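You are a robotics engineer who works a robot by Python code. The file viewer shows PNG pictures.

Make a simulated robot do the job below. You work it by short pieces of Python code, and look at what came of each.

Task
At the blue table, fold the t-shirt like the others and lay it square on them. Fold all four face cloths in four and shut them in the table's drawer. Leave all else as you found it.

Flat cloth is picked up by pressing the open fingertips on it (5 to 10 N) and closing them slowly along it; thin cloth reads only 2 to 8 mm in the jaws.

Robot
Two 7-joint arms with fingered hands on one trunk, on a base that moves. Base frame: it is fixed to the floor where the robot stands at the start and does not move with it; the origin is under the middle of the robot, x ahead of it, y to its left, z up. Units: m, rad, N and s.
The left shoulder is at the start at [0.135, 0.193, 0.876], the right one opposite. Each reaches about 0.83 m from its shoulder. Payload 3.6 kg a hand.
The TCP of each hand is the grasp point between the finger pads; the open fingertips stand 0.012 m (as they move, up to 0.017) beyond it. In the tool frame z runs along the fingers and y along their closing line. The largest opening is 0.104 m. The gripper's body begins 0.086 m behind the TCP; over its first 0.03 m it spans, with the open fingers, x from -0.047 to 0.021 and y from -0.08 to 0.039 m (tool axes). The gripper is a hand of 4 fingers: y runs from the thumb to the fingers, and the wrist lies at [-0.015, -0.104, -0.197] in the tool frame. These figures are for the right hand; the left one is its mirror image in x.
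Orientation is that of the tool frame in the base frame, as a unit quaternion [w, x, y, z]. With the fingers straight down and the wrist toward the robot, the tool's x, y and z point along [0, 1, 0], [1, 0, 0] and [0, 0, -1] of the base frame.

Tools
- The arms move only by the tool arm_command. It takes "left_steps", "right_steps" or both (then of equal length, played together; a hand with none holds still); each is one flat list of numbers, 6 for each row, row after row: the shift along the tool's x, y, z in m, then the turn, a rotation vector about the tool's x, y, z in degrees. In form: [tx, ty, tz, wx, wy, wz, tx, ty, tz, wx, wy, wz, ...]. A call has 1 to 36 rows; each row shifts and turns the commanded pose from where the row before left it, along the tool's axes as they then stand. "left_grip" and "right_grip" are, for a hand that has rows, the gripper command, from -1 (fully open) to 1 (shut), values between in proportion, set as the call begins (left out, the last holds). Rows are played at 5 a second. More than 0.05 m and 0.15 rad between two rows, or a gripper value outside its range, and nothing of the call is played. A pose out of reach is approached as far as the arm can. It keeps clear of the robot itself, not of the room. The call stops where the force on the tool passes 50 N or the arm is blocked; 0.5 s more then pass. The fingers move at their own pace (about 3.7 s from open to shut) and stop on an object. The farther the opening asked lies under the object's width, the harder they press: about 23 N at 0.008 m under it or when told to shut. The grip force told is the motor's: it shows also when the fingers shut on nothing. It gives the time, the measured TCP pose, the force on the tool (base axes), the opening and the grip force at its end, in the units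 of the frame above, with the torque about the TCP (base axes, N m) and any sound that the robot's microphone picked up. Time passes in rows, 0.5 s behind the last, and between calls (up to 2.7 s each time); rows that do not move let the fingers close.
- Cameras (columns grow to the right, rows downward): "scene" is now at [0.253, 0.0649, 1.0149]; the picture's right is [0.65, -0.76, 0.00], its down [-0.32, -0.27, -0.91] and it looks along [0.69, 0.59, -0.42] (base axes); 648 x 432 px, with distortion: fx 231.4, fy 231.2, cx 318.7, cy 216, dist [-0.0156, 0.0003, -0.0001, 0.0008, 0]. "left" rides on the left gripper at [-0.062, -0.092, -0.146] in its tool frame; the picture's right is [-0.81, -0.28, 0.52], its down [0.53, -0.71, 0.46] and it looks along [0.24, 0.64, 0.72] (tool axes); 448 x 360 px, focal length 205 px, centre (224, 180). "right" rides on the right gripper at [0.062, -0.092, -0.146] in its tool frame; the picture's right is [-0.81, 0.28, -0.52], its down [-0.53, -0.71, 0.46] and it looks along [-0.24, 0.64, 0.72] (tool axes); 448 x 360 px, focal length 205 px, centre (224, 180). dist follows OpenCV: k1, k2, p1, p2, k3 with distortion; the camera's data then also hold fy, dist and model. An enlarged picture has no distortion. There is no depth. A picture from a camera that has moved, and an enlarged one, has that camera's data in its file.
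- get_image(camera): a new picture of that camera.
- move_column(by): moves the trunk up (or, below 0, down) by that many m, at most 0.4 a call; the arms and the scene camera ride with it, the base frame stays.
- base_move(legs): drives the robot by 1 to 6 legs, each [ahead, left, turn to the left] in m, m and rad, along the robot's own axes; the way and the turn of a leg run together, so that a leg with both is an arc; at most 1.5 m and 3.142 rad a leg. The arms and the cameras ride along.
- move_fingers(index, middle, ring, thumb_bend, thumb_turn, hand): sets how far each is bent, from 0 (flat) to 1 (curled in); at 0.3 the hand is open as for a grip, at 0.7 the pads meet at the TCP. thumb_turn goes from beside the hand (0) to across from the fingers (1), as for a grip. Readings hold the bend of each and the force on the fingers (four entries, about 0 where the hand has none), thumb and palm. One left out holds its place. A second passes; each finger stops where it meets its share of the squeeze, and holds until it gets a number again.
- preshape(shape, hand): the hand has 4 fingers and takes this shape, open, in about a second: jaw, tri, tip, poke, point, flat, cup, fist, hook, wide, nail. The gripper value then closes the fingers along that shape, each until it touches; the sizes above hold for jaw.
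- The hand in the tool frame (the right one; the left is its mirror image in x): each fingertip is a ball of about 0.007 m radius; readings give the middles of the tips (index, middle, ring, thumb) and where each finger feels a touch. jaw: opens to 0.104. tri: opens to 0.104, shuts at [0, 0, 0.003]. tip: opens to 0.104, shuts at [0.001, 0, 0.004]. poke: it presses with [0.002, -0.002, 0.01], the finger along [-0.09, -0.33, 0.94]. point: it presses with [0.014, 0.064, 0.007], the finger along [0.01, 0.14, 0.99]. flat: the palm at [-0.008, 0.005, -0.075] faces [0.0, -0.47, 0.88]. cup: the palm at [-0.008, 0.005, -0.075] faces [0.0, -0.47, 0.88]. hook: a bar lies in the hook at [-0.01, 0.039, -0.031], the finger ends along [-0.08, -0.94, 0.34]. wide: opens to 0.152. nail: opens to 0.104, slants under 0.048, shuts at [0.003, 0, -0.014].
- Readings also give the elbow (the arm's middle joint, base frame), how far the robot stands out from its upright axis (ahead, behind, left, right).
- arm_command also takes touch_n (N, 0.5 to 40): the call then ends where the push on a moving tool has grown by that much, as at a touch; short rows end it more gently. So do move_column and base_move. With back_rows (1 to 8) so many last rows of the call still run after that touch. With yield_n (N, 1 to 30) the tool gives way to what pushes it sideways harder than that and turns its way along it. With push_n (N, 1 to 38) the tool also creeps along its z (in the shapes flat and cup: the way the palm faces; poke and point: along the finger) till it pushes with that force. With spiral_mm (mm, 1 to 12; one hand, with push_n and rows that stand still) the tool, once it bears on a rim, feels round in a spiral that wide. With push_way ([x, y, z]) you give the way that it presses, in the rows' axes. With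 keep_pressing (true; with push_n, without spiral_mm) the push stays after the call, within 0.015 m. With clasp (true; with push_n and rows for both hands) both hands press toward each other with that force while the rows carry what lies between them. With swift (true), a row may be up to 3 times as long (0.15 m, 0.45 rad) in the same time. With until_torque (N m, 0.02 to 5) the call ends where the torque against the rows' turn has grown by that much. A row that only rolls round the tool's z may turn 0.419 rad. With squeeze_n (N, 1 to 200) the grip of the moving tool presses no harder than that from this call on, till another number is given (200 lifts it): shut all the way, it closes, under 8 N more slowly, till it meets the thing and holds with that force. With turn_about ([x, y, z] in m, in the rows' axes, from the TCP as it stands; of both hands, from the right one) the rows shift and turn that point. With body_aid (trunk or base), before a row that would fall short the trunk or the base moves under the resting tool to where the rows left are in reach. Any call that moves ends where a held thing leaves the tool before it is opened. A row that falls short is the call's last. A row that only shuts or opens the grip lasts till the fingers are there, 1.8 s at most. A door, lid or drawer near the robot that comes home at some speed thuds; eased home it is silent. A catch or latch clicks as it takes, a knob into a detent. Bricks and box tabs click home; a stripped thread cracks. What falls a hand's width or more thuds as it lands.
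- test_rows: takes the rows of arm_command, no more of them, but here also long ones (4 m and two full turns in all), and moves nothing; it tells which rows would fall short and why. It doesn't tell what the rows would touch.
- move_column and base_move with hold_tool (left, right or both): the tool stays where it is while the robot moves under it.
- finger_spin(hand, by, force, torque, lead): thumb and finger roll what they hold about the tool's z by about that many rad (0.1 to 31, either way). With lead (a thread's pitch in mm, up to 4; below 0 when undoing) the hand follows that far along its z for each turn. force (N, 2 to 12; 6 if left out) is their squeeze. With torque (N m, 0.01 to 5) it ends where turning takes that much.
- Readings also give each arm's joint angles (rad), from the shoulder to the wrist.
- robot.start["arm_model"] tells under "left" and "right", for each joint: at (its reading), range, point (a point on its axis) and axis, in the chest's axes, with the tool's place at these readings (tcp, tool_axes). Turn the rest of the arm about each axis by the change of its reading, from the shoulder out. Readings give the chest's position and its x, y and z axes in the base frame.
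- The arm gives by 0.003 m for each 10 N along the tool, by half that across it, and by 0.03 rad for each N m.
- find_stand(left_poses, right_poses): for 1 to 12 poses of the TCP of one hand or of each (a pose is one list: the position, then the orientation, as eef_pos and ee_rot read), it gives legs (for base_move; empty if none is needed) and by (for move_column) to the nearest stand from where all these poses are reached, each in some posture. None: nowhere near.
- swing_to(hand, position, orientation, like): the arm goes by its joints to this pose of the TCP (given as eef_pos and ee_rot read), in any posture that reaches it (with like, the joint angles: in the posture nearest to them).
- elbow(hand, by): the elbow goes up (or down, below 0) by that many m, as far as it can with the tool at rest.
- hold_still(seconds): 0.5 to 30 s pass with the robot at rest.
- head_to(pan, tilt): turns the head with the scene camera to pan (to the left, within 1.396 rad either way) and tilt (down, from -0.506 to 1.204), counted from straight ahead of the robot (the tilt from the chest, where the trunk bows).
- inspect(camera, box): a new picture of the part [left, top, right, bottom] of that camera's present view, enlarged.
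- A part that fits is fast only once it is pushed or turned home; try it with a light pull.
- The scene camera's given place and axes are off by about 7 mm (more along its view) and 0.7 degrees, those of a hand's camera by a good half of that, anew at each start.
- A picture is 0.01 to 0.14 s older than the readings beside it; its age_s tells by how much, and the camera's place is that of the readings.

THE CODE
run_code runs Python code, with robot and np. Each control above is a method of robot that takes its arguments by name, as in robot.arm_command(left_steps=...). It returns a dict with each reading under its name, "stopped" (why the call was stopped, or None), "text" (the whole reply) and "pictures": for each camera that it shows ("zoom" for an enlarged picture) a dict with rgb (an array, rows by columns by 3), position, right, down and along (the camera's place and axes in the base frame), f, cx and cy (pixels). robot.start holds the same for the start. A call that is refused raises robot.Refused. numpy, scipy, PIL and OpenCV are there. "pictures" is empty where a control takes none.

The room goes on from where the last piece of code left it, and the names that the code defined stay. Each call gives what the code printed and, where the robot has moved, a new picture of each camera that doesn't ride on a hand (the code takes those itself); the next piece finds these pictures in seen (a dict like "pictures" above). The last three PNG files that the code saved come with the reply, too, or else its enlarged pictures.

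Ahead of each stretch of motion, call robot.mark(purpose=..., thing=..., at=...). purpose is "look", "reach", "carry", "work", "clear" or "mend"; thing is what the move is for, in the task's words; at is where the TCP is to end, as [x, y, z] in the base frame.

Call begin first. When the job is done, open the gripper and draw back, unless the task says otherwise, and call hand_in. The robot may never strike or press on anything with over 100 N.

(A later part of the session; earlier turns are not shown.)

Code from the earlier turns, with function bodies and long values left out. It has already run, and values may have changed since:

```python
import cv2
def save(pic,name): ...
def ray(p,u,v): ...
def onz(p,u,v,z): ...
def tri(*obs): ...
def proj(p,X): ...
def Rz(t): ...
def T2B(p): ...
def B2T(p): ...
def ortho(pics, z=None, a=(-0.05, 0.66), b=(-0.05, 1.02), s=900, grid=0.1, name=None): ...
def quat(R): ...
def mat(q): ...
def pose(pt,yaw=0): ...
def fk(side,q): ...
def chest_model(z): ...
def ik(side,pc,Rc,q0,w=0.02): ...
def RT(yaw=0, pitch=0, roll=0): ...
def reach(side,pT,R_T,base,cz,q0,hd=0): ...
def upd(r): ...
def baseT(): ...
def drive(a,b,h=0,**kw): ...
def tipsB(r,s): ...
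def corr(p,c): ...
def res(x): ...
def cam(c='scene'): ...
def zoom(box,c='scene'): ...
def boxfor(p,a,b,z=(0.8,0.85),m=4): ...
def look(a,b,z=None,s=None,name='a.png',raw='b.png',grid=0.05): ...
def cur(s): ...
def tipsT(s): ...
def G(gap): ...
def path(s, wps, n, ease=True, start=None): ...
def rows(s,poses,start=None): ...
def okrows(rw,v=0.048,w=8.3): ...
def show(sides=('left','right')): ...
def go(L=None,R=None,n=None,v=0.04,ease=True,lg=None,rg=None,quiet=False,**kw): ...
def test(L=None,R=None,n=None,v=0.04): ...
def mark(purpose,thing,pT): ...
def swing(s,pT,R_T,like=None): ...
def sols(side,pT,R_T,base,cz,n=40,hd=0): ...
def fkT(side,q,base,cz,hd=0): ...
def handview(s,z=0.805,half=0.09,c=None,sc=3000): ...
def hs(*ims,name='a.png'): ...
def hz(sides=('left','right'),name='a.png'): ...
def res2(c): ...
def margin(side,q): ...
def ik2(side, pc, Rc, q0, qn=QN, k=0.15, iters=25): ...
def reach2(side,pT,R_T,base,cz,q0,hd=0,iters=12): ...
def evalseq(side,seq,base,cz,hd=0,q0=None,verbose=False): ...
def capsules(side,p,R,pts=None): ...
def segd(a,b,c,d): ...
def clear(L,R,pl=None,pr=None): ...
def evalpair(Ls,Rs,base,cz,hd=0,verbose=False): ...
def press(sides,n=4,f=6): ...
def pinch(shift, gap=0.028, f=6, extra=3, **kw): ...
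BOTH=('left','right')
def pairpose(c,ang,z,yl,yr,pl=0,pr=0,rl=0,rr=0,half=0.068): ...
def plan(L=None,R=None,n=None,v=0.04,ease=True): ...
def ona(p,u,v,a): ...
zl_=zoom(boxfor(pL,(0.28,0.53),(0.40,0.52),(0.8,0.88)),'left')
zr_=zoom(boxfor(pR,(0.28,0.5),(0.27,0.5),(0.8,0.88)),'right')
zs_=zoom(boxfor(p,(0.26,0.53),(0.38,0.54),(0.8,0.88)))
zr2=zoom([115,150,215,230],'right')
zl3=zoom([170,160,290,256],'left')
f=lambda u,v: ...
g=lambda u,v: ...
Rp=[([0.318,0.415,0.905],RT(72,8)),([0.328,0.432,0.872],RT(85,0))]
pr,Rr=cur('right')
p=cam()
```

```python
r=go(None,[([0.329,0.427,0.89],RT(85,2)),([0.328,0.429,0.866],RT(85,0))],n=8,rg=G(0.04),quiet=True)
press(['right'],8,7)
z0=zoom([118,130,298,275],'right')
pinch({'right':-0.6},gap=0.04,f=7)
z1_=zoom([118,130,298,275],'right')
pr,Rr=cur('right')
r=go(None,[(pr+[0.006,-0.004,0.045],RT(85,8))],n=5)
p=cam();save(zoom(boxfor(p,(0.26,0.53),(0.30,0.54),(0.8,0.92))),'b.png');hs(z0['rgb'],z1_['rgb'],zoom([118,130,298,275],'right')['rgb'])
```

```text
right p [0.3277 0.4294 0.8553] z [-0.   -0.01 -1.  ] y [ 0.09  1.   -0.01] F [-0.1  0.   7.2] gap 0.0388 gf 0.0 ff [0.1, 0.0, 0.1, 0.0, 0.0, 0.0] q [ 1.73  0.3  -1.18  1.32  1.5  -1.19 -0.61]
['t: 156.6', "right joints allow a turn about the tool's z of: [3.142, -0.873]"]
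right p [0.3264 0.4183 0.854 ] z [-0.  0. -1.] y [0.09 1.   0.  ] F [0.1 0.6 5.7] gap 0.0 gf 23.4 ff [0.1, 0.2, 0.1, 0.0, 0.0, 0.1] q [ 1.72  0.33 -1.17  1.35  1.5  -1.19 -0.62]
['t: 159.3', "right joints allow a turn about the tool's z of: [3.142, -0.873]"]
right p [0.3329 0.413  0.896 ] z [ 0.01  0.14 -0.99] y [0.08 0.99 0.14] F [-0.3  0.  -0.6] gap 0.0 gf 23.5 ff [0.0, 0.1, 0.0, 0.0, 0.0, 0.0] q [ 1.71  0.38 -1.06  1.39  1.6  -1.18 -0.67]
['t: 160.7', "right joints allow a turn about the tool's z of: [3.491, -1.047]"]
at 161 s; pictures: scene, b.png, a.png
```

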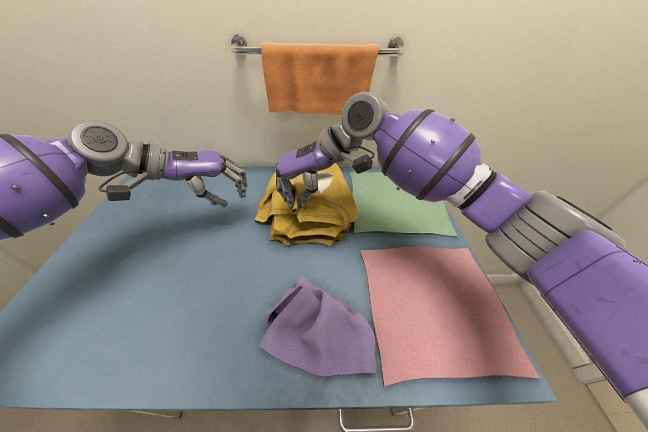

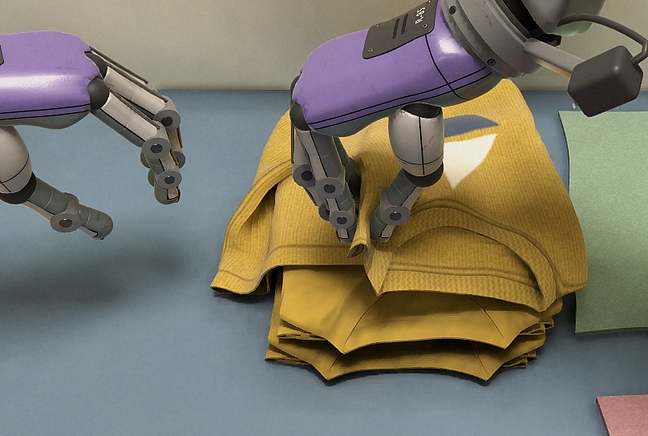

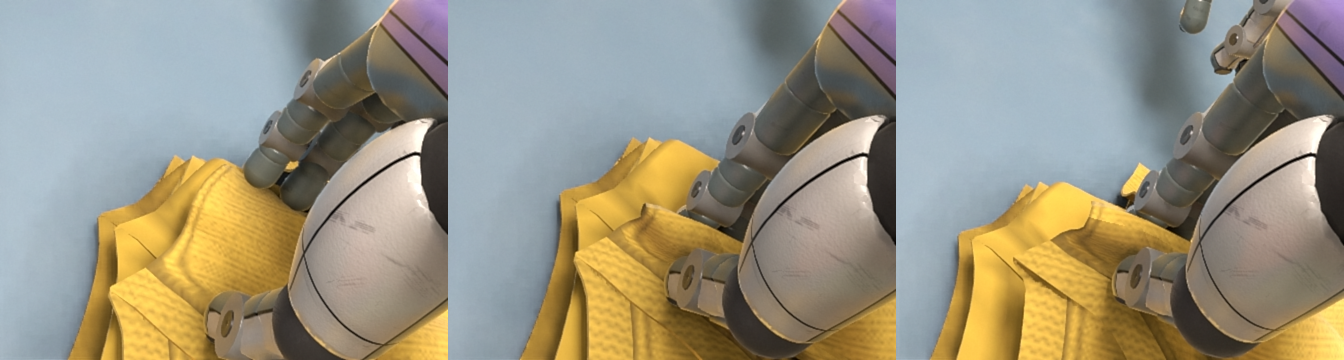

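```python
mark('mend','the t-shirt side flap',[0.378,0.504,0.815])
Rp=[([0.352,0.385,0.935],RT(85,28))]
Lp=[([0.372,0.515,0.87],RT(-35,6,-8)),([0.380,0.506,0.84],RT(-22,0,-10))]
print(clear(Lp[-1],Rp[-1]),clear(([0.335,0.425,0.875],RT(-45,35,-10)),Rp[-1]))
test(Lp,Rp,n=10)
r=go(Lp,Rp,n=10,lg=G(0.034))
p=cam();save(zoom(boxfor(p,(0.26,0.53),(0.30,0.56),(0.8,0.94))),'b.png');hs(cv2.resize(zoom([130,100,380,300],'left')['rgb'],None,fx=1.5,fy=1.5),handview('left',z=0.81))
```

```text
0.07373634230560078 0.006078398388243783
every row is in reach
left fingertips at the last pose, as now bent (base frame): [[0.928, 0.803, 0.837], [0.928, 0.82, 0.834], [0.929, 0.836, 0.835], [0.884, 0.808, 0.837]]
right fingertips at the last pose, as now bent (base frame): [[0.921, 0.688, 0.932], [0.933, 0.692, 0.931], [0.954, 0.696, 0.934], [0.932, 0.675, 0.925]]
left p [0.3806 0.506  0.8405] z [-0.07 -0.17 -0.98] y [ 0.93 -0.38  0.  ] F [0.3 0.3 0.1] gap 0.0348 gf 0.1 ff [0.0, 0.0, 0.1, 0.0, 0.0, 0.0] q [ 1.93  0.83 -1.6   1.61  1.28 -0.76  0.55]
right p [0.352  0.3855 0.9353] z [ 0.05  0.47 -0.88] y [0.08 0.88 0.47] F [-0.9  0.2 -0.6] gap 0.0 gf 22.8 ff [0.0, 0.0, 0.1, 0.0, 0.0, 0.0] q [ 1.57  0.46 -0.83  1.36  1.84 -1.12 -0.95]
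['t: 163.2', "left joints allow a turn about the tool's z of: [1.396, -2.443]", "right joints allow a turn about the tool's z of: [3.84, -1.222]"]
at 163 s; pictures: scene, b.png, a.png
```

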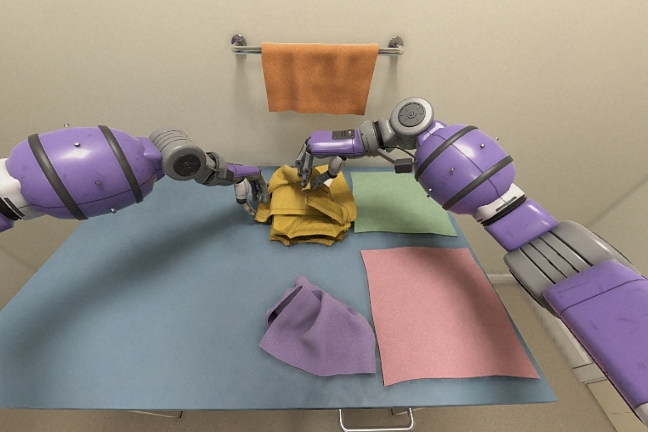

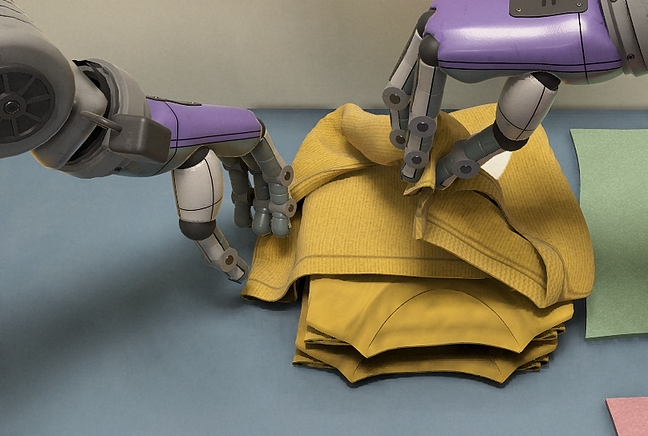

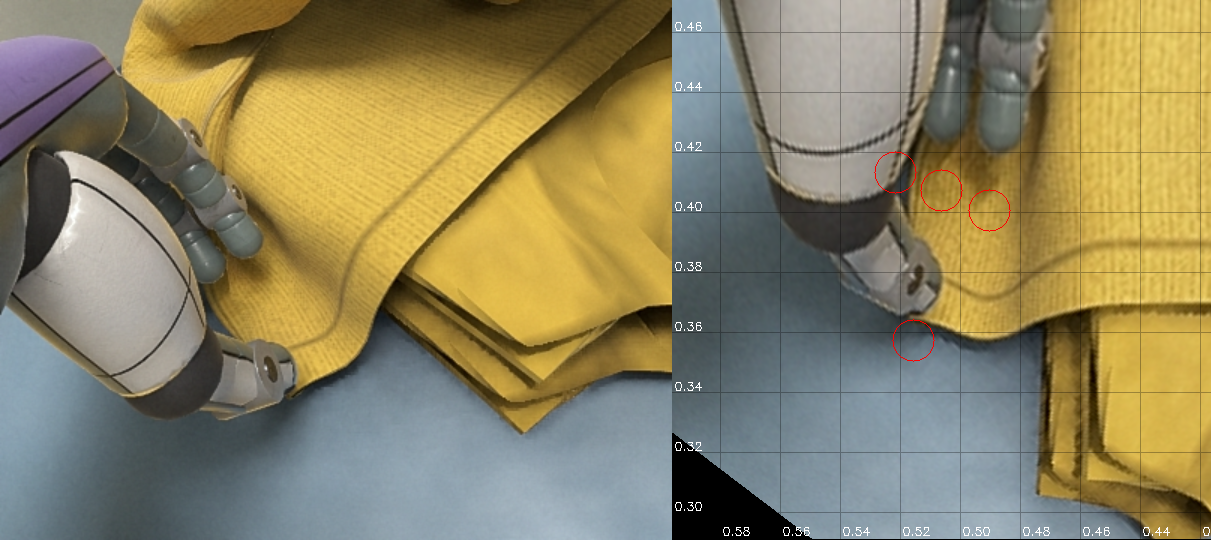

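```python
r=go([([0.386,0.503,0.821],RT(-22,0,-8))],None,n=3,quiet=True)
press(['left'],5,7)
pinch({'left':-0.3},gap=0.034,f=7)
r=go([([0.374,0.515,0.845],RT(-26,8,-10)),([0.362,0.503,0.885],RT(-32,16,-12))],None,n=8)
p=cam();save(zoom(boxfor(p,(0.26,0.53),(0.30,0.56),(0.8,0.94))),'b.png');hs(cv2.resize(zoom([130,100,380,300],'left')['rgb'],None,fx=1.5,fy=1.5),cam('right')['rgb'])
```

```text
left p [0.386  0.5016 0.8132] z [-0.04 -0.13 -0.99] y [ 0.93 -0.38  0.01] F [0.8 0.9 6.2] gap 0.0354 gf 0.0 ff [0.1, 0.0, 0.1, 0.1, 0.0, 0.0] q [ 1.89  0.78 -1.61  1.57  1.18 -0.74  0.59]
['t: 165.3', "left joints allow a turn about the tool's z of: [1.396, -1.571]"]
left p [0.3818 0.5023 0.8136] z [-0.04 -0.13 -0.99] y [ 0.93 -0.38  0.01] F [ 2.3 -0.3  7.5] gap 0.0 gf 23.5 ff [0.1, 0.1, 0.0, 0.1, 0.0, 0.0] q [ 1.89  0.8  -1.61  1.59  1.16 -0.74  0.6 ]
['t: 169.3', "left joints allow a turn about the tool's z of: [1.396, -1.745]"]
left p [0.3615 0.5038 0.8812] z [ 0.11 -0.31 -0.94] y [ 0.82 -0.51  0.27] F [0.7 0.  0.1] gap 0.0 gf 23.1 ff [0.0, 0.0, 0.1, 0.0, 0.1, 0.0] q [ 1.87  1.   -1.51  1.78  1.37 -0.51  0.29]
['t: 171.4', "left joints allow a turn about the tool's z of: [0.0, 0.0]"]
at 171 s; pictures: scene, b.png, a.png
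```

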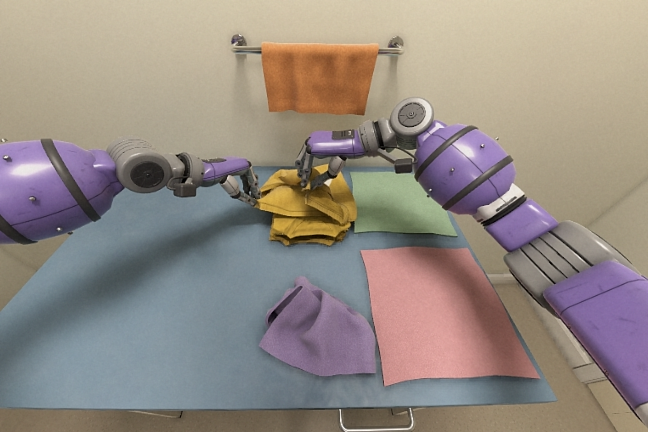

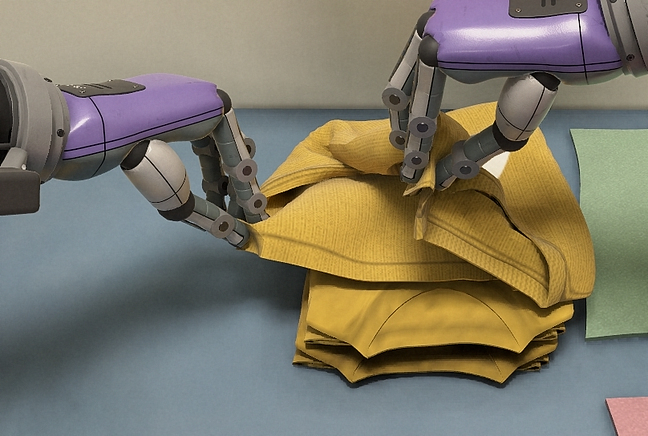

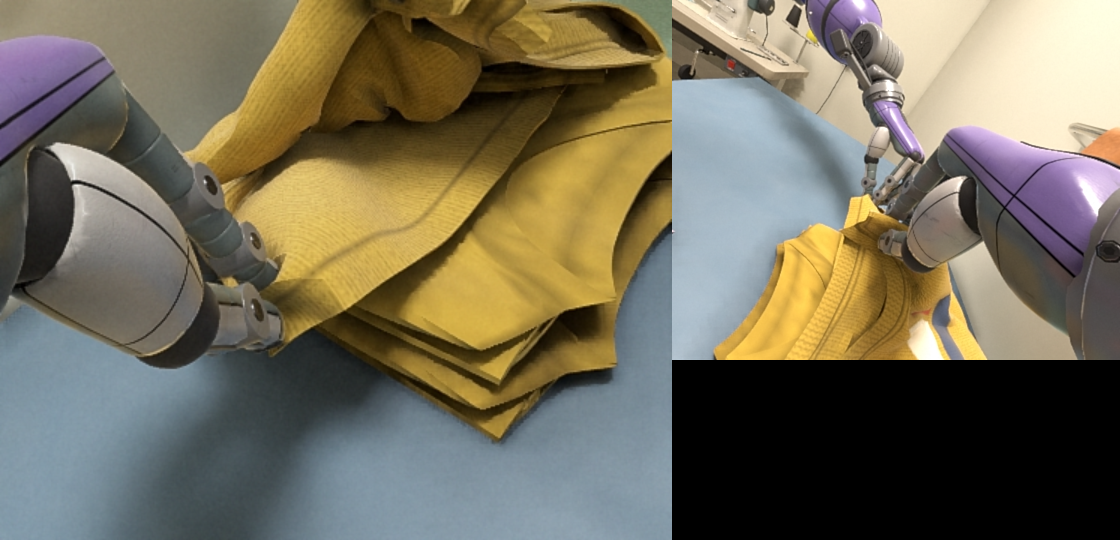

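```python
Lp=[([0.353,0.475,0.897],RT(-40,20,-12),1),([0.348,0.440,0.890],RT(-48,25,-12),2),([0.345,0.412,0.870],RT(-55,28,-12),3)]
Rp=[([0.360,0.362,0.942],RT(85,33),1.2),([0.364,0.350,0.945],RT(85,36),3)]
print(clear(Lp[-1][:2],Rp[-1][:2]),clear(Lp[-2][:2],Rp[-1][:2]))
test(Lp,Rp,n=12)
r=go(Lp,Rp,n=12)
p=cam();save(zoom(boxfor(p,(0.26,0.53),(0.28,0.54),(0.8,0.94))),'b.png');hs(cv2.resize(zoom([130,100,380,300],'left')['rgb'],None,fx=1.5,fy=1.5),cam('right')['rgb'])
```

```text
0.028829535121100543 0.042347298955599584
every row is in reach
left fingertips at the last pose, as now bent (base frame): [[0.912, 0.699, 0.869], [0.921, 0.715, 0.866], [0.927, 0.73, 0.865], [0.905, 0.711, 0.863]]
right fingertips at the last pose, as now bent (base frame): [[0.946, 0.661, 0.943], [0.963, 0.667, 0.941], [0.98, 0.668, 0.945], [0.956, 0.649, 0.934]]
left p [0.3449 0.4119 0.8703] z [ 0.09 -0.5  -0.86] y [ 0.51 -0.72  0.47] F [0.4 0.2 0.3] gap 0.0 gf 23.0 ff [0.0, 0.0, 0.0, 0.1, 0.1, 0.1] q [ 1.62  0.82 -1.28  1.62  2.   -0.5  -0.65]
right p [0.3636 0.3501 0.9446] z [ 0.05  0.58 -0.81] y [0.07 0.81 0.59] F [-0.6  0.3 -0.5] gap 0.0 gf 23.1 ff [0.0, 0.0, 0.0, 0.0, 0.0, 0.0] q [ 1.51  0.49 -0.71  1.27  1.98 -1.19 -1.11]
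['t: 174.2', "left joints allow a turn about the tool's z of: [2.443, 0.0]", "right joints allow a turn about the tool's z of: [4.014, -1.047]"]
at 174 s; pictures: scene, b.png, a.png
```

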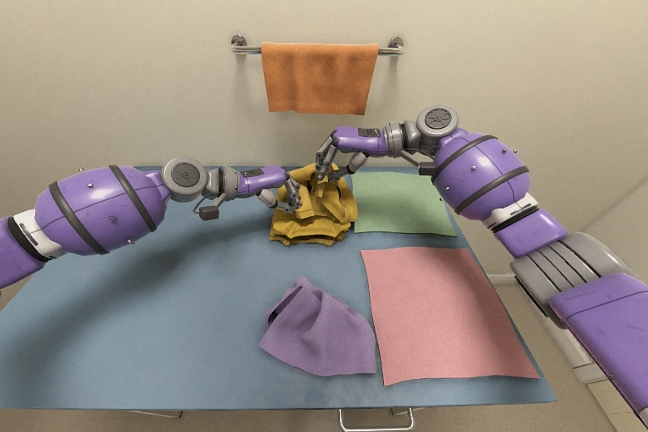

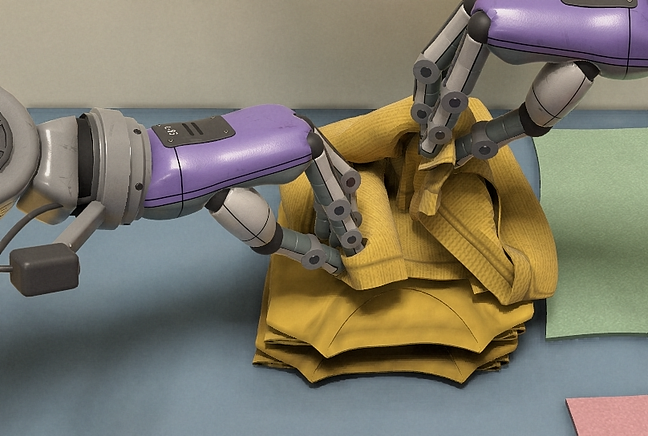

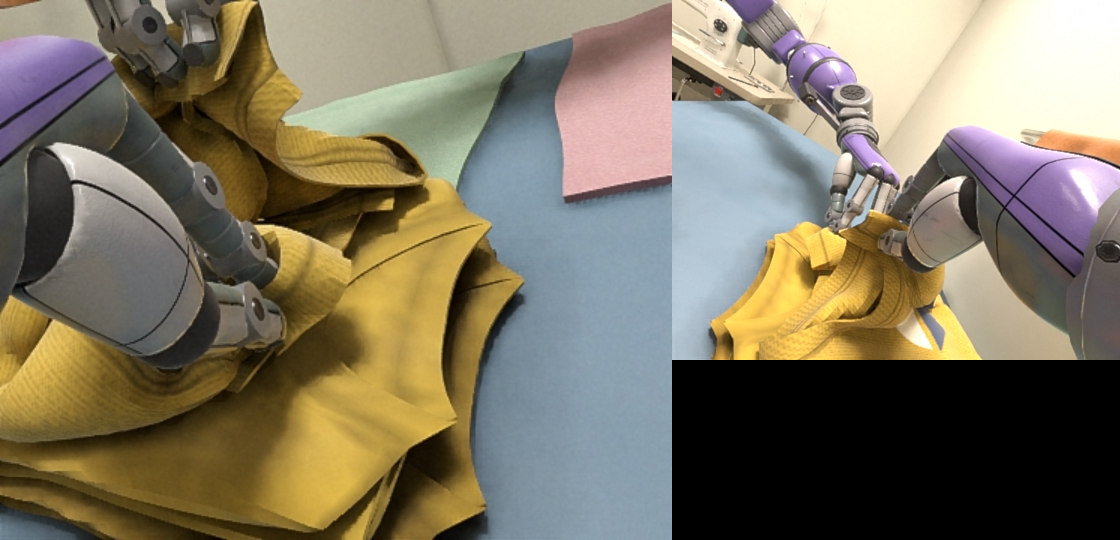

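```python
Lp=[([0.345,0.412,0.874],RT(-55,26,-12),1),([0.340,0.415,0.884],RT(-55,24,-12),1.6),([0.315,0.46,0.905],RT(-55,22,-10),2.4),([0.30,0.56,0.91],RT(-55,20,-6),3.4)]
r=go(Lp,None,n=13,ease=False,lg=G(0.03))
p=cam();z_a=zoom(boxfor(p,(0.26,0.53),(0.28,0.54),(0.8,0.94)))
Rp=[([0.345,0.385,0.925],RT(85,24),1),([0.328,0.412,0.895],RT(85,10),2),([0.322,0.422,0.872],RT(85,0),2.8)]
r=go(None,Rp,n=10)
hs(z_a['rgb'],cv2.resize(zoom([150,100,380,285],'left')['rgb'],None,fx=1.2,fy=1.2))
zz=look((0.22,0.58),(0.20,0.54),z=0.855,name='c.png')
```

```text
left p [0.2998 0.5614 0.9094] z [ 0.11 -0.34 -0.93] y [ 0.54 -0.77  0.34] F [ 0.4 -0.3  0. ] gap 0.0302 gf 0.1 ff [0.1, 0.0, 0.1, 0.1, 0.0, 0.1] q [ 1.72  1.23 -1.29  1.81  2.09 -0.68 -0.72]
['t: 177.3', "left joints allow a turn about the tool's z of: [2.618, -0.175]"]
right p [0.3227 0.4215 0.8725] z [ 0.  0. -1.] y [0.09 1.   0.  ] F [0.  0.1 0.4] gap 0.0 gf 23.1 ff [0.0, 0.1, 0.1, 0.1, 0.0, 0.0] q [ 1.73  0.33 -1.14  1.39  1.49 -1.23 -0.57]
['t: 179.5', "right joints allow a turn about the tool's z of: [3.316, -1.047]"]
at 180 s; pictures: scene, a.png, c.png, b.png
```

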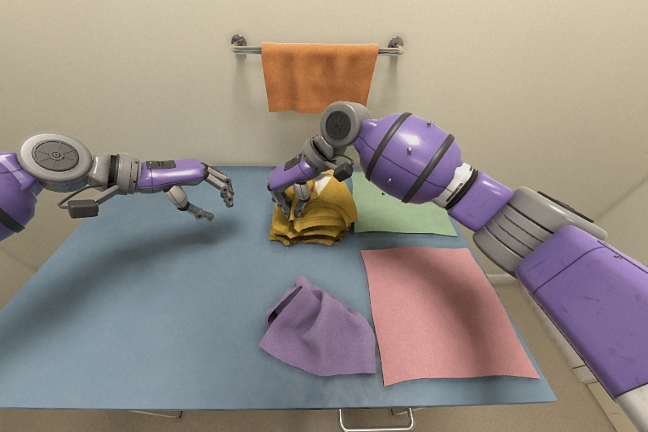

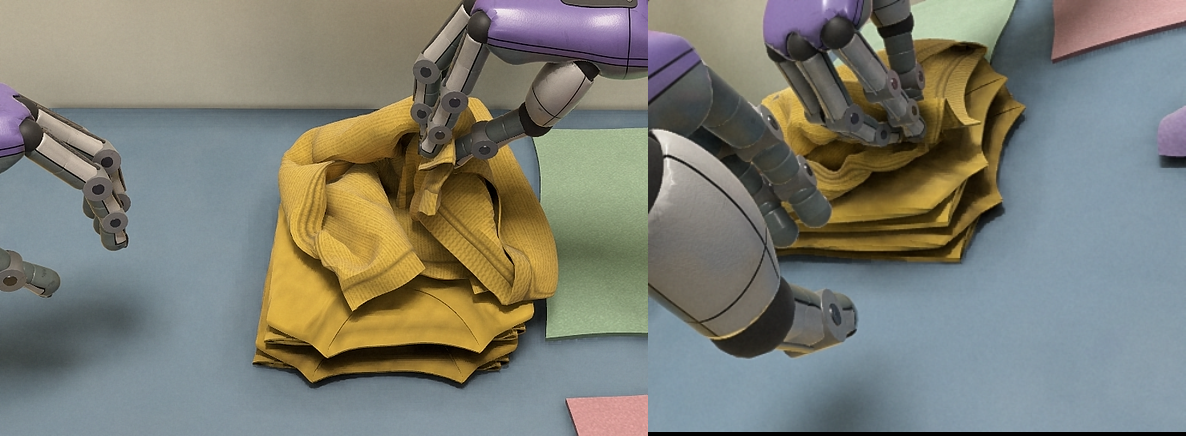

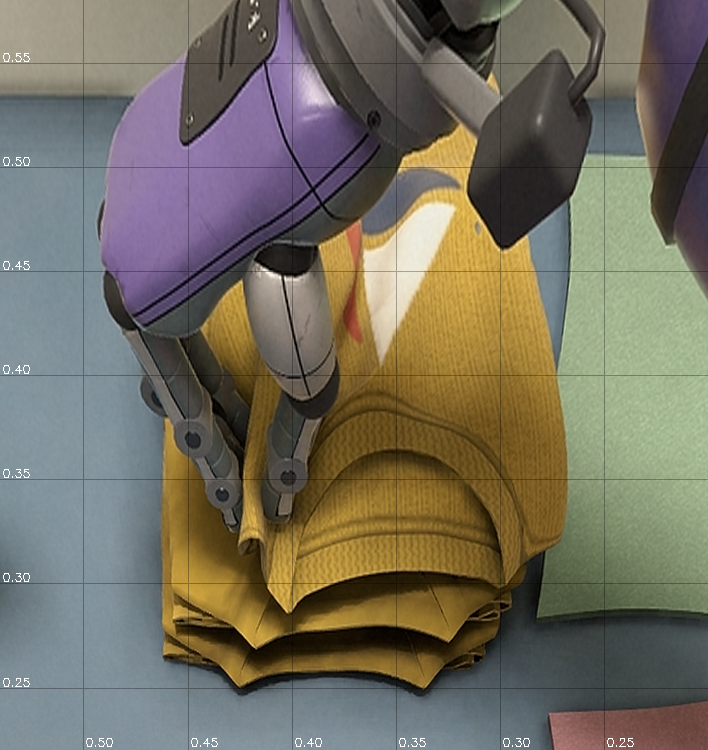

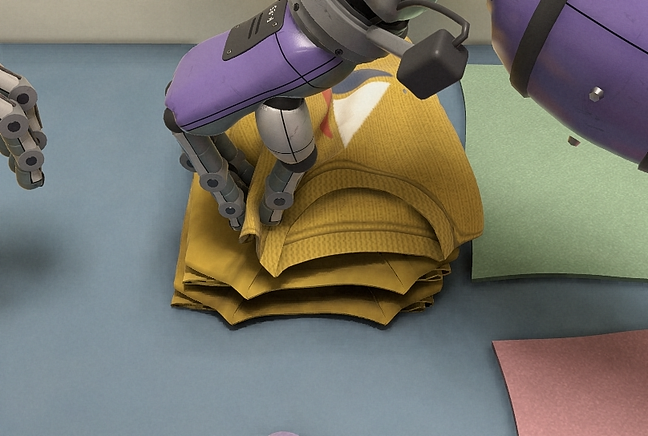

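```python
r=go(None,[([0.319,0.432,0.880],RT(85,0)),([0.317,0.443,0.872],RT(85,0))],n=5,quiet=True)
r=go(None,[([0.317,0.450,0.874],RT(85,3),1),([0.317,0.462,0.873],RT(85,6),2),([0.317,0.500,0.872],RT(85,8),3.3),([0.30,0.52,0.91],RT(80,8),4.2)],n=15,ease=False,rg=G(0.03))
hs(cv2.resize(zoom([150,100,380,285],'left')['rgb'],None,fx=1.2,fy=1.2),cam('right')['rgb'])
zz=look((0.22,0.58),(0.20,0.54),z=0.855,name='c.png')
```

```text
right p [0.3036 0.5087 0.8994] z [ 0.01  0.14 -0.99] y [0.2  0.97 0.14] F [  2.2 -29.5 -13.5] gap 0.0242 gf 0.1 ff [0.0, 0.0, 0.0, 0.1, 0.0, 0.1] q [ 1.72  0.21 -1.14  1.45  1.36 -1.09 -0.3 ]
['t: 187.7', "right joints allow a turn about the tool's z of: [2.618, -1.047]"]
at 188 s; pictures: scene, a.png, c.png, b.png
```

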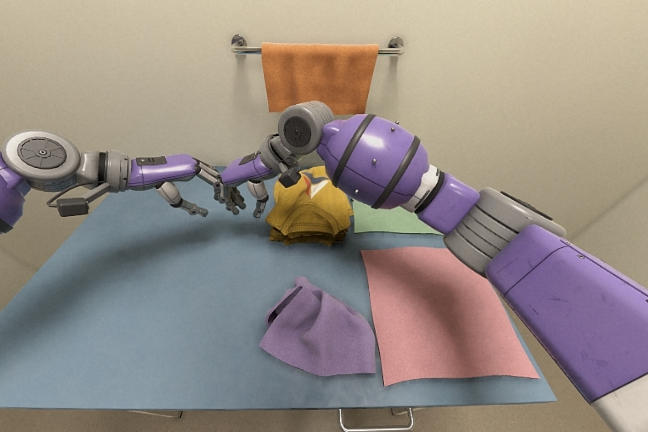

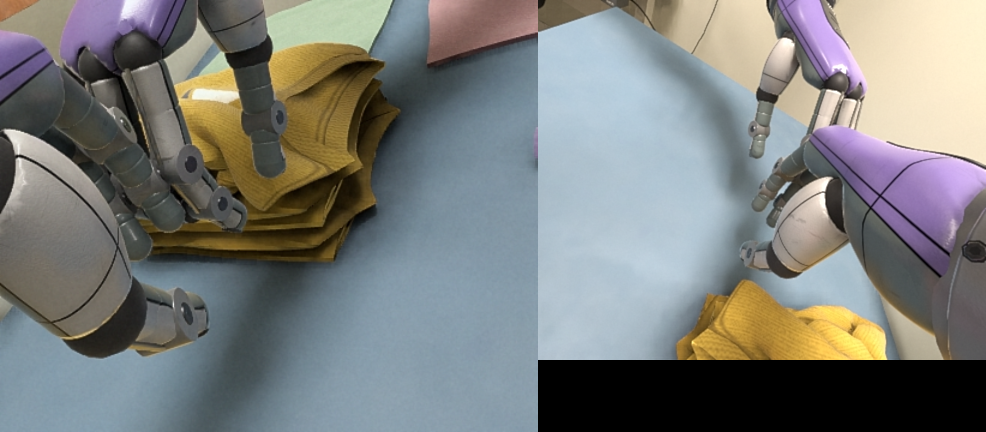

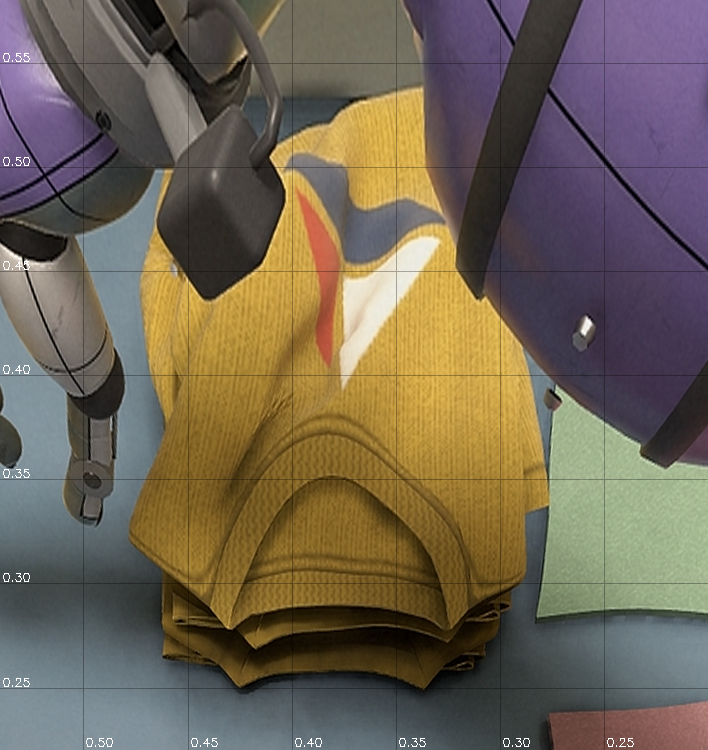

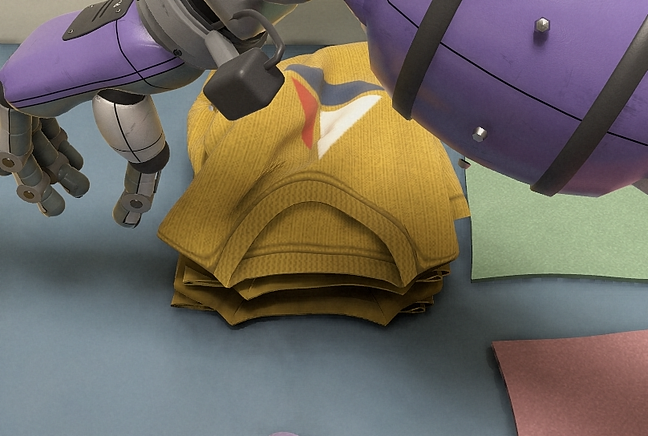

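```python
mark('clear','the folded t-shirt',[0.25,0.30,0.97])
pl,Rl=cur('left');pr,Rr=cur('right')
Lp=[(pl+[-0.005,0.04,0.01],Rl),([0.27,0.66,0.93],RT(-50,15,-4))]
Rp=[(pr+[0,-0.035,0.012],Rr),([0.28,0.38,0.96],RT(65,12)),([0.26,0.22,0.96],RT(45,15))]
r=go(Lp,Rp,n=12)
_go=go
def go(L=None,R=None,n=None,force=False,**kw):
    N=12;pl=path('left',L,N,kw.get('ease',True)) if L is not None else [cur('left')]*N
    pr=path('right',R,N,kw.get('ease',True)) if R is not None else [cur('right')]*N
    c=min(clear(a,b) for a,b in zip(pl,pr))
    if c<0.012 and not force: raise Exception('hands too close: %.3f'%c)
    return _go(L,R,n,**kw)
pL,pR=cam('left'),cam('right')
zl_=zoom(boxfor(pL,(0.27,0.54),(0.28,0.49),(0.8,0.9)),'left');zr_=zoom(boxfor(pR,(0.27,0.54),(0.27,0.49),(0.8,0.9)),'right')
hs(cv2.resize(zl_['rgb'],None,fx=1.4,fy=1.4),cv2.resize(zr_['rgb'],None,fx=1.4,fy=1.4))
zz=look((0.22,0.58),(0.20,0.54),z=0.858,name='c.png')
```

```text
left p [0.2688 0.6495 0.9239] z [ 0.09 -0.23 -0.97] y [ 0.61 -0.76  0.24] F [ 0.3 -0.3  0.1] gap 0.0297 gf 0.0 ff [0.1, 0.0, 0.0, 0.1, 0.0, 0.0] q [ 1.71  1.43 -1.23  1.84  2.1  -0.83 -0.72]
right p [0.2633 0.2294 0.9695] z [ 0.19  0.19 -0.96] y [0.66 0.7  0.27] F [-0.3  0.  -0.3] gap 0.0305 gf 0.0 ff [0.0, 0.1, 0.0, 0.0, 0.1, 0.0] q [ 1.51  1.16 -0.83  2.2   1.36 -0.93  0.14]
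['t: 190.6', "left joints allow a turn about the tool's z of: [2.618, -3.142]", "right joints allow a turn about the tool's z of: [2.443, -3.316]"]
at 191 s; pictures: scene, a.png, c.png, b.png
```

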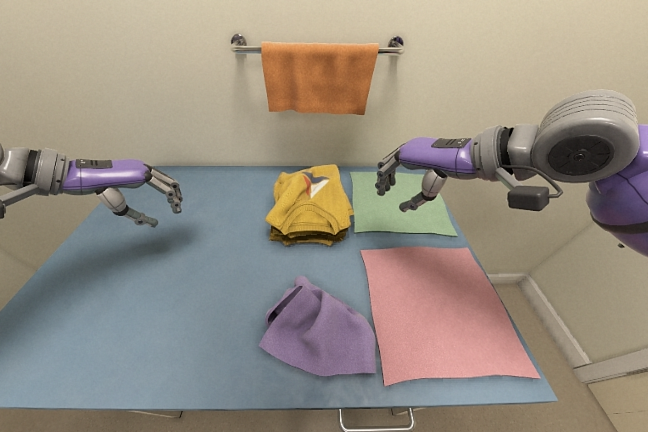

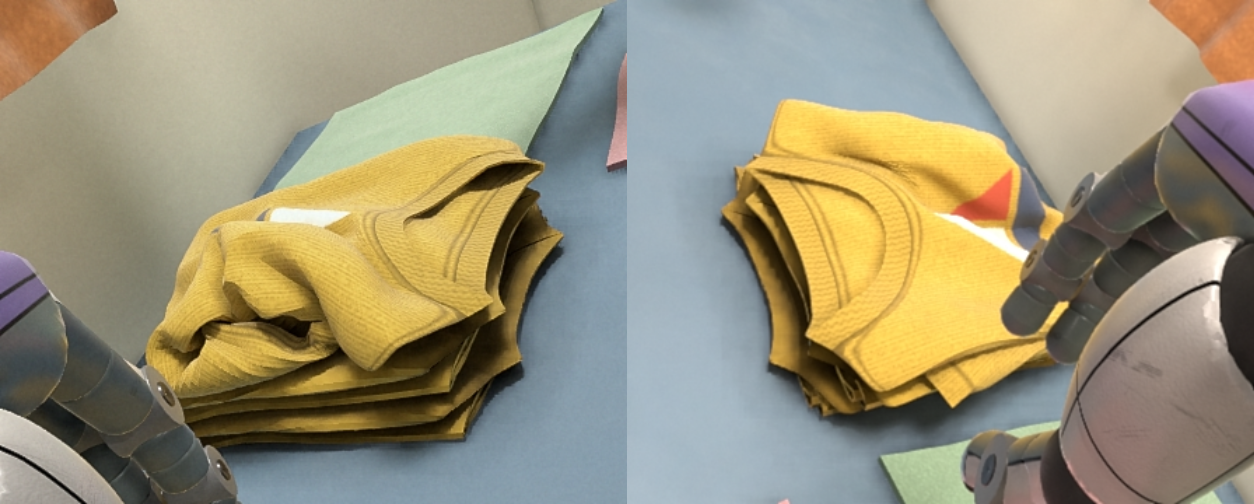

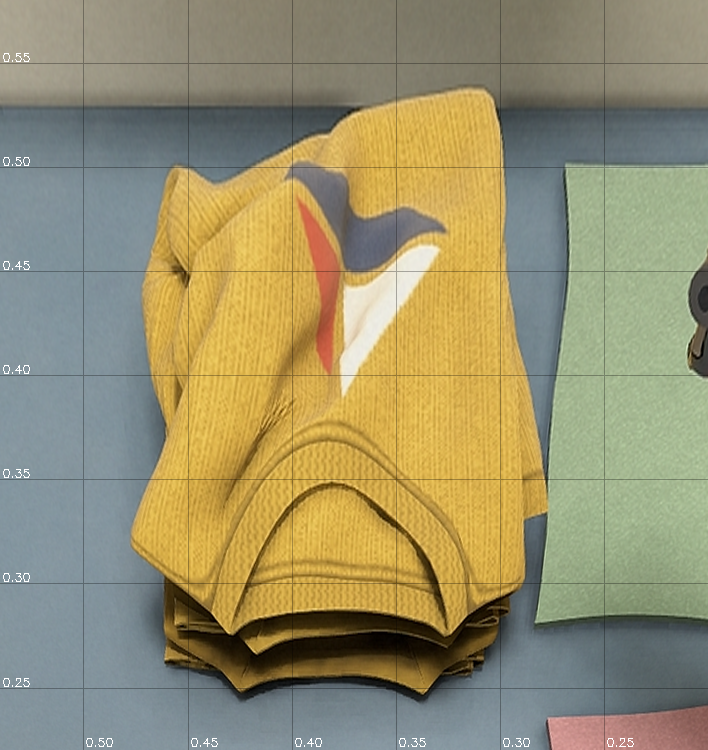

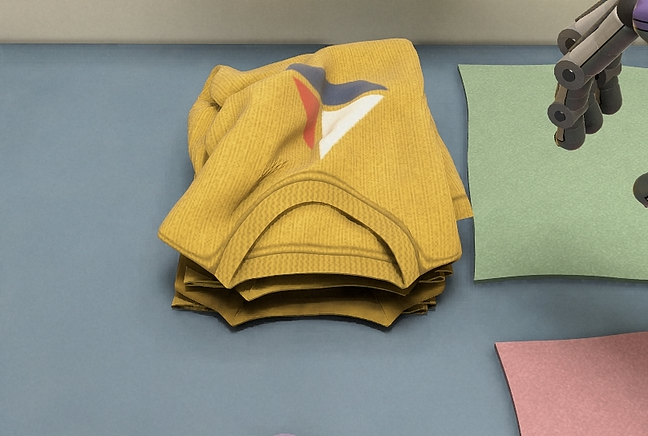

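```python
for nm,o in dict(redTop=[(zz,293,77),(zr_,*g(1014,166))],redTip=[(zz,314,149),(zr_,*g(951,215))],whiteTip=[(zz,321,160),(zr_,*g(930,212)),(zl_,*f(350,213))],colL=[(zz,226,289),(zl_,*f(490,305)),(zr_,*g(742,167))],colR=[(zz,405,287),(zl_,*f(543,168)),(zr_,*g(808,336))],
  shL=[(zz,158,235),(zl_,*f(368,370)),(zr_,*g(779,101))],shR=[(zz,460,255),(zr_,*g(878,390))],foldL=[(zz,218,66),(zl_,*f(148,350))],hemR=[(zz,472,217),(zr_,*g(950,408))]).items():
    x_,e=tri(*o);print(nm,B2T(x_),e)
save(zoom([170,130,290,226],'left'),'a.png')
```

```text
redTop [0.4162 0.3933 0.908 ] [0.0006, 0.0006]
redTip [0.3805 0.3796 0.8748] [0.0001, 0.0001]
whiteTip [0.363  0.3762 0.8805] [0.0015, 0.003, 0.0029]
colL [0.2839 0.433  0.8466] [0.0008, 0.0037, 0.0038]
colR [0.284  0.3233 0.8475] [0.0002, 0.0022, 0.0024]
shL [0.3188 0.4809 0.8581] [0.0043, 0.0076, 0.0076]
shR [0.3041 0.2879 0.852 ] [0.0014, 0.0014]
foldL [0.4746 0.4519 0.875 ] [0.0003, 0.0003]
hemR [0.3463 0.2743 0.8432] [0.001, 0.001]
at 191 s; pictures: a.png
```

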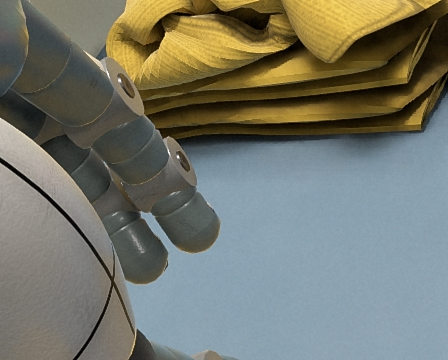

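```python
def sym(a,bc,z,half,yaw,pitch=0,roll=0):
    return ([a,bc+half,z],RT(-yaw,pitch,-roll)),([a,bc-half,z],RT(yaw,pitch,roll))
g0=(([0.328,0.457,0.858],RT(-70,6,-3)),([0.320,0.310,0.858],RT(70,6,3)))
up=[g0,sym(0.35,0.385,0.98,0.066,62,18,0),sym(0.33,0.385,1.1,0.068,55,25,5),sym(0.28,0.385,1.17,0.07,55,30,8)]
print(evalpair(*zip(*up),(-0.226,0.375),1.134))
lay=[sym(0.04,0.72,1.23,0.07,55,30,8),sym(0.15,0.72,1.13,0.07,55,25,5),sym(0.30,0.72,1.0,0.07,55,20,0)]
for cz in (1.2,):
  print(evalpair(*zip(*lay),(-0.41,0.72),cz,verbose=True))
  lay2=[sym(0.30,0.72,1.0,0.07,55,20,0),sym(0.40,0.72,0.91,0.07,55,15,0),sym(0.48,0.72,0.835,0.07,55,12,0)]
  print(evalpair(*zip(*lay2),(-0.22,0.72),cz,verbose=True))
hf=[sym(0.085,0.72,0.815,0.065,20,0,0),sym(0.28,0.72,0.93,0.065,20,0,0),sym(0.47,0.72,0.85,0.065,20,-5,0),sym(0.55,0.72,0.84,0.065,20,12,0)]
for base in [(-0.22,0.72),(-0.26,0.72),(-0.3,0.72)]:
    for cz in (1.1,1.15,1.2): print(base,cz,evalpair(*zip(*hf),base,cz))
```

```text
(0.6, 0.59, [0.076, 0.067, 0.075, 0.08])
   left [0.04 0.79 1.23] m 0.43 [ 2.1   1.1  -1.12  2.09  1.91 -0.82  0.11] el [-0.18  1.18  1.22] wr [-0.03  0.97  1.35]
   left [0.15 0.79 1.13] m 0.75 [ 1.94  0.91 -1.24  1.76  1.82 -0.78 -0.18] el [-0.13  1.14  1.18] wr [0.07 0.95 1.26]
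   left [0.3  0.79 1.  ] m 0.56 [ 1.8   0.45 -1.23  0.91  1.9  -0.82 -0.78] el [-0.06  1.02  1.14] wr [0.22 0.93 1.15]
   right [0.04 0.65 1.23] m 0.43 [ 2.1   1.1  -1.12  2.09  1.91 -0.82  0.11] el [-0.18  0.26  1.22] wr [-0.03  0.47  1.35]
   right [0.15 0.65 1.13] m 0.76 [ 1.94  0.91 -1.24  1.76  1.82 -0.79 -0.18] el [-0.13  0.3   1.18] wr [0.07 0.49 1.26]
   right [0.3  0.65 1.  ] m 0.56 [ 1.8   0.45 -1.23  0.91  1.9  -0.83 -0.78] el [-0.06  0.42  1.14] wr [0.22 0.51 1.15]
(0.43, 0.43, [0.08, 0.079, 0.077])
   left [0.3  0.79 1.  ] m 0.52 [ 1.86  1.   -1.52  1.99  1.41 -0.54  0.07] el [0.04 1.16 1.16] wr [0.22 0.93 1.15]
   left [0.4  0.79 0.91] m 1.06 [ 1.69  0.69 -1.44  1.41  1.69 -0.59 -0.44] el [0.09 1.09 1.11] wr [0.32 0.92 1.07]
   left [0.48 0.79 0.84] m 0.17 [ 1.62  0.24 -1.25  0.52  1.95 -0.78 -1.1 ] el [0.13 0.96 1.08] wr [0.41 0.92 1.01]
   right [0.3  0.65 1.  ] m 0.52 [ 1.86  1.   -1.52  1.99  1.41 -0.54  0.07] el [0.04 0.28 1.16] wr [0.22 0.51 1.15]
   right [0.4  0.65 0.91] m 1.06 [ 1.69  0.69 -1.44  1.41  1.69 -0.59 -0.44] el [0.09 0.35 1.11] wr [0.33 0.52 1.07]
   right [0.48 0.65 0.84] m 0.17 [ 1.62  0.24 -1.25  0.52  1.95 -0.78 -1.1 ] el [0.13 0.48 1.08] wr [0.41 0.52 1.01]
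(0.17, 0.17, [0.077, 0.076, 0.075])
(-0.22, 0.72) 1.1 (-0.66, -0.66, [0.017, 0.02, 0.011, 0.04])
(-0.22, 0.72) 1.15 (-0.42, -0.42, [0.02, 0.02, 0.011, 0.04])
(-0.22, 0.72) 1.2 (-0.05, -0.05, [0.02, 0.02, 0.011, 0.04])
(-0.26, 0.72) 1.1 (-0.41, -0.41, [0.02, 0.02, 0.011, 0.04])
(-0.26, 0.72) 1.15 (-0.33, -0.33, [0.02, 0.02, 0.011, 0.04])
(-0.26, 0.72) 1.2 (-0.7, -0.72, [0.02, 0.02, 0.011, 0.04])
(-0.3, 0.72) 1.1 (-0.39, -0.38, [0.02, 0.02, 0.011, 0.04])
(-0.3, 0.72) 1.15 (-0.83, -0.83, [0.02, 0.02, 0.011, 0.04])
(-0.3, 0.72) 1.2 (-1.14, -1.13, [0.02, 0.02, 0.011, 0.04])
at 191 s; pictures: none, as the robot has not moved
```

```python
mark('mend','the t-shirt',[0.325,0.385,0.86])
Lp=[([0.31,0.52,0.925],RT(-62,8,-3)),([0.328,0.459,0.895],RT(-70,6,-3))];Rp=[([0.30,0.28,0.935],RT(62,8,3)),([0.319,0.308,0.895],RT(70,6,3))]
r=go(Lp,Rp,n=9,lg=G(0.042),rg=G(0.042))
hs(handview('left',z=0.852,half=0.08),handview('right',z=0.852,half=0.08))
```

```text
left p [0.3285 0.459  0.8944] z [-0.01 -0.11 -0.99] y [ 0.34 -0.93  0.1 ] F [ 0.3  0.1 -0.2] gap 0.0397 gf 0.0 ff [0.0, 0.0, 0.0, 0.0, 0.1, 0.0] q [ 1.87  0.8  -1.35  1.61  1.79 -0.97 -0.53]
right p [0.3193 0.3085 0.8951] z [-0.01  0.12 -0.99] y [0.34 0.93 0.11] F [0.  0.3 0.2] gap 0.0401 gf 0.1 ff [0.0, 0.1, 0.0, 0.0, 0.1, 0.1] q [ 1.62  0.68 -0.98  1.64  1.56 -1.16 -0.44]
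['t: 192.9', "left joints allow a turn about the tool's z of: [2.269, -3.665]", "right joints allow a turn about the tool's z of: [3.316, -2.443]"]
at 193 s; pictures: scene, a.png
```

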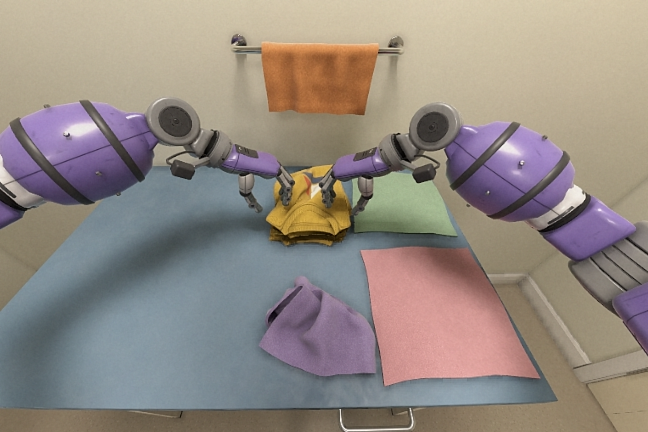

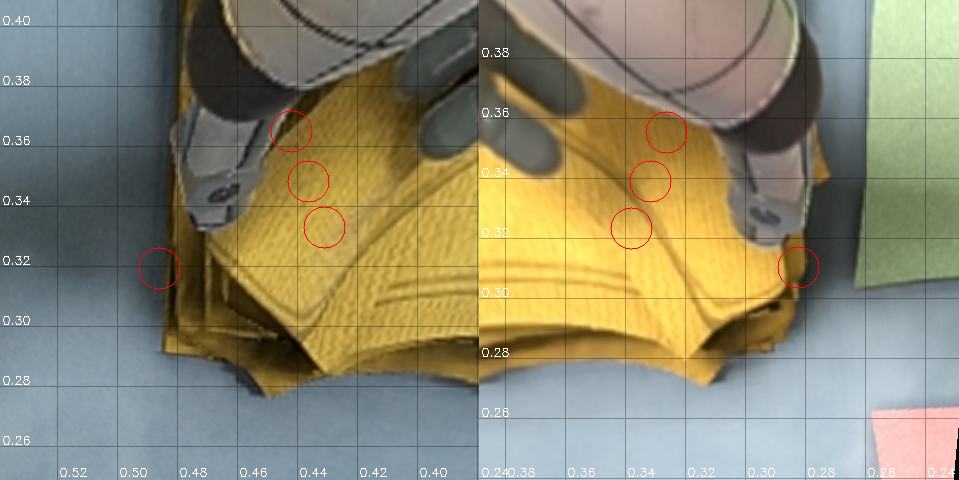

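```python
r=go([([0.338,0.452,0.866],RT(-70,4,-3))],[([0.322,0.312,0.866],RT(70,4,3))],n=4,quiet=True)
press(BOTH,8,7)
pinch({'left':0.6,'right':0.6},gap=0.04,f=7)
pl,Rl=cur('left');pr,Rr=cur('right')
r=go([(pl+[0.008,0.002,0.07],RT(-66,10,-2))],[(pr+[0.014,-0.002,0.07],RT(66,10,2))],n=6)
p=cam();save(zoom(boxfor(p,(0.26,0.53),(0.26,0.50),(0.8,0.95))),'b.png');hz()
```

```text
left p [0.3372 0.451  0.8593] z [-0.02 -0.1  -1.  ] y [ 0.34 -0.94  0.08] F [-0.2  0.8  5.8] gap 0.0415 gf 0.1 ff [0.1, 0.0, 0.0, 0.0, 0.0, 0.1] q [ 1.82  0.74 -1.36  1.52  1.77 -0.95 -0.57]
right p [0.3223 0.3129 0.8566] z [-0.01  0.09 -1.  ] y [0.34 0.94 0.08] F [ 0.1 -0.6  6.4] gap 0.0418 gf 0.0 ff [0.0, 0.0, 0.0, 0.1, 0.0, 0.0] q [ 1.58  0.65 -1.02  1.6   1.49 -1.13 -0.47]
['t: 196.4', "left joints allow a turn about the tool's z of: [1.571, -3.665]", "right joints allow a turn about the tool's z of: [3.316, -2.269]"]
left p [0.3407 0.4405 0.8588] z [-0.02 -0.09 -1.  ] y [ 0.34 -0.94  0.08] F [-0.7  1.3  6.5] gap 0.0 gf 23.2 ff [0.0, 0.0, 0.1, 0.0, 0.0, 0.0] q [ 1.82  0.7  -1.36  1.5   1.75 -0.95 -0.56]
right p [0.3257 0.3246 0.8568] z [-0.01  0.08 -1.  ] y [0.34 0.94 0.07] F [ 0.5 -0.   6.3] gap 0.002 gf 23.6 ff [0.0, 0.1, 0.0, 0.0, 0.0, 0.0] q [ 1.59  0.62 -1.03  1.58  1.48 -1.13 -0.46]
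['t: 199.1', "left joints allow a turn about the tool's z of: [1.396, -3.665]", "right joints allow a turn about the tool's z of: [3.491, -1.745]"]
left p [0.3488 0.4421 0.9258] z [ 0.03 -0.17 -0.99] y [ 0.4  -0.9   0.17] F [ 0.4  0.  -0.3] gap 0.0 gf 23.2 ff [0.1, 0.1, 0.0, 0.0, 0.1, 0.0] q [ 1.88  0.76 -1.28  1.59  1.75 -0.95 -0.44]
right p [0.3404 0.3223 0.9232] z [ 0.03  0.17 -0.99] y [0.41 0.9  0.17] F [ 0.1  0.2 -0.2] gap 0.0016 gf 23.2 ff [0.0, 0.0, 0.0, 0.0, 0.0, 0.1] q [ 1.65  0.64 -0.94  1.62  1.51 -1.15 -0.36]
['t: 200.7', "left joints allow a turn about the tool's z of: [1.745, -3.491]", "right joints allow a turn about the tool's z of: [3.665, -2.269]"]
at 201 s; pictures: scene, b.png, a.png
```

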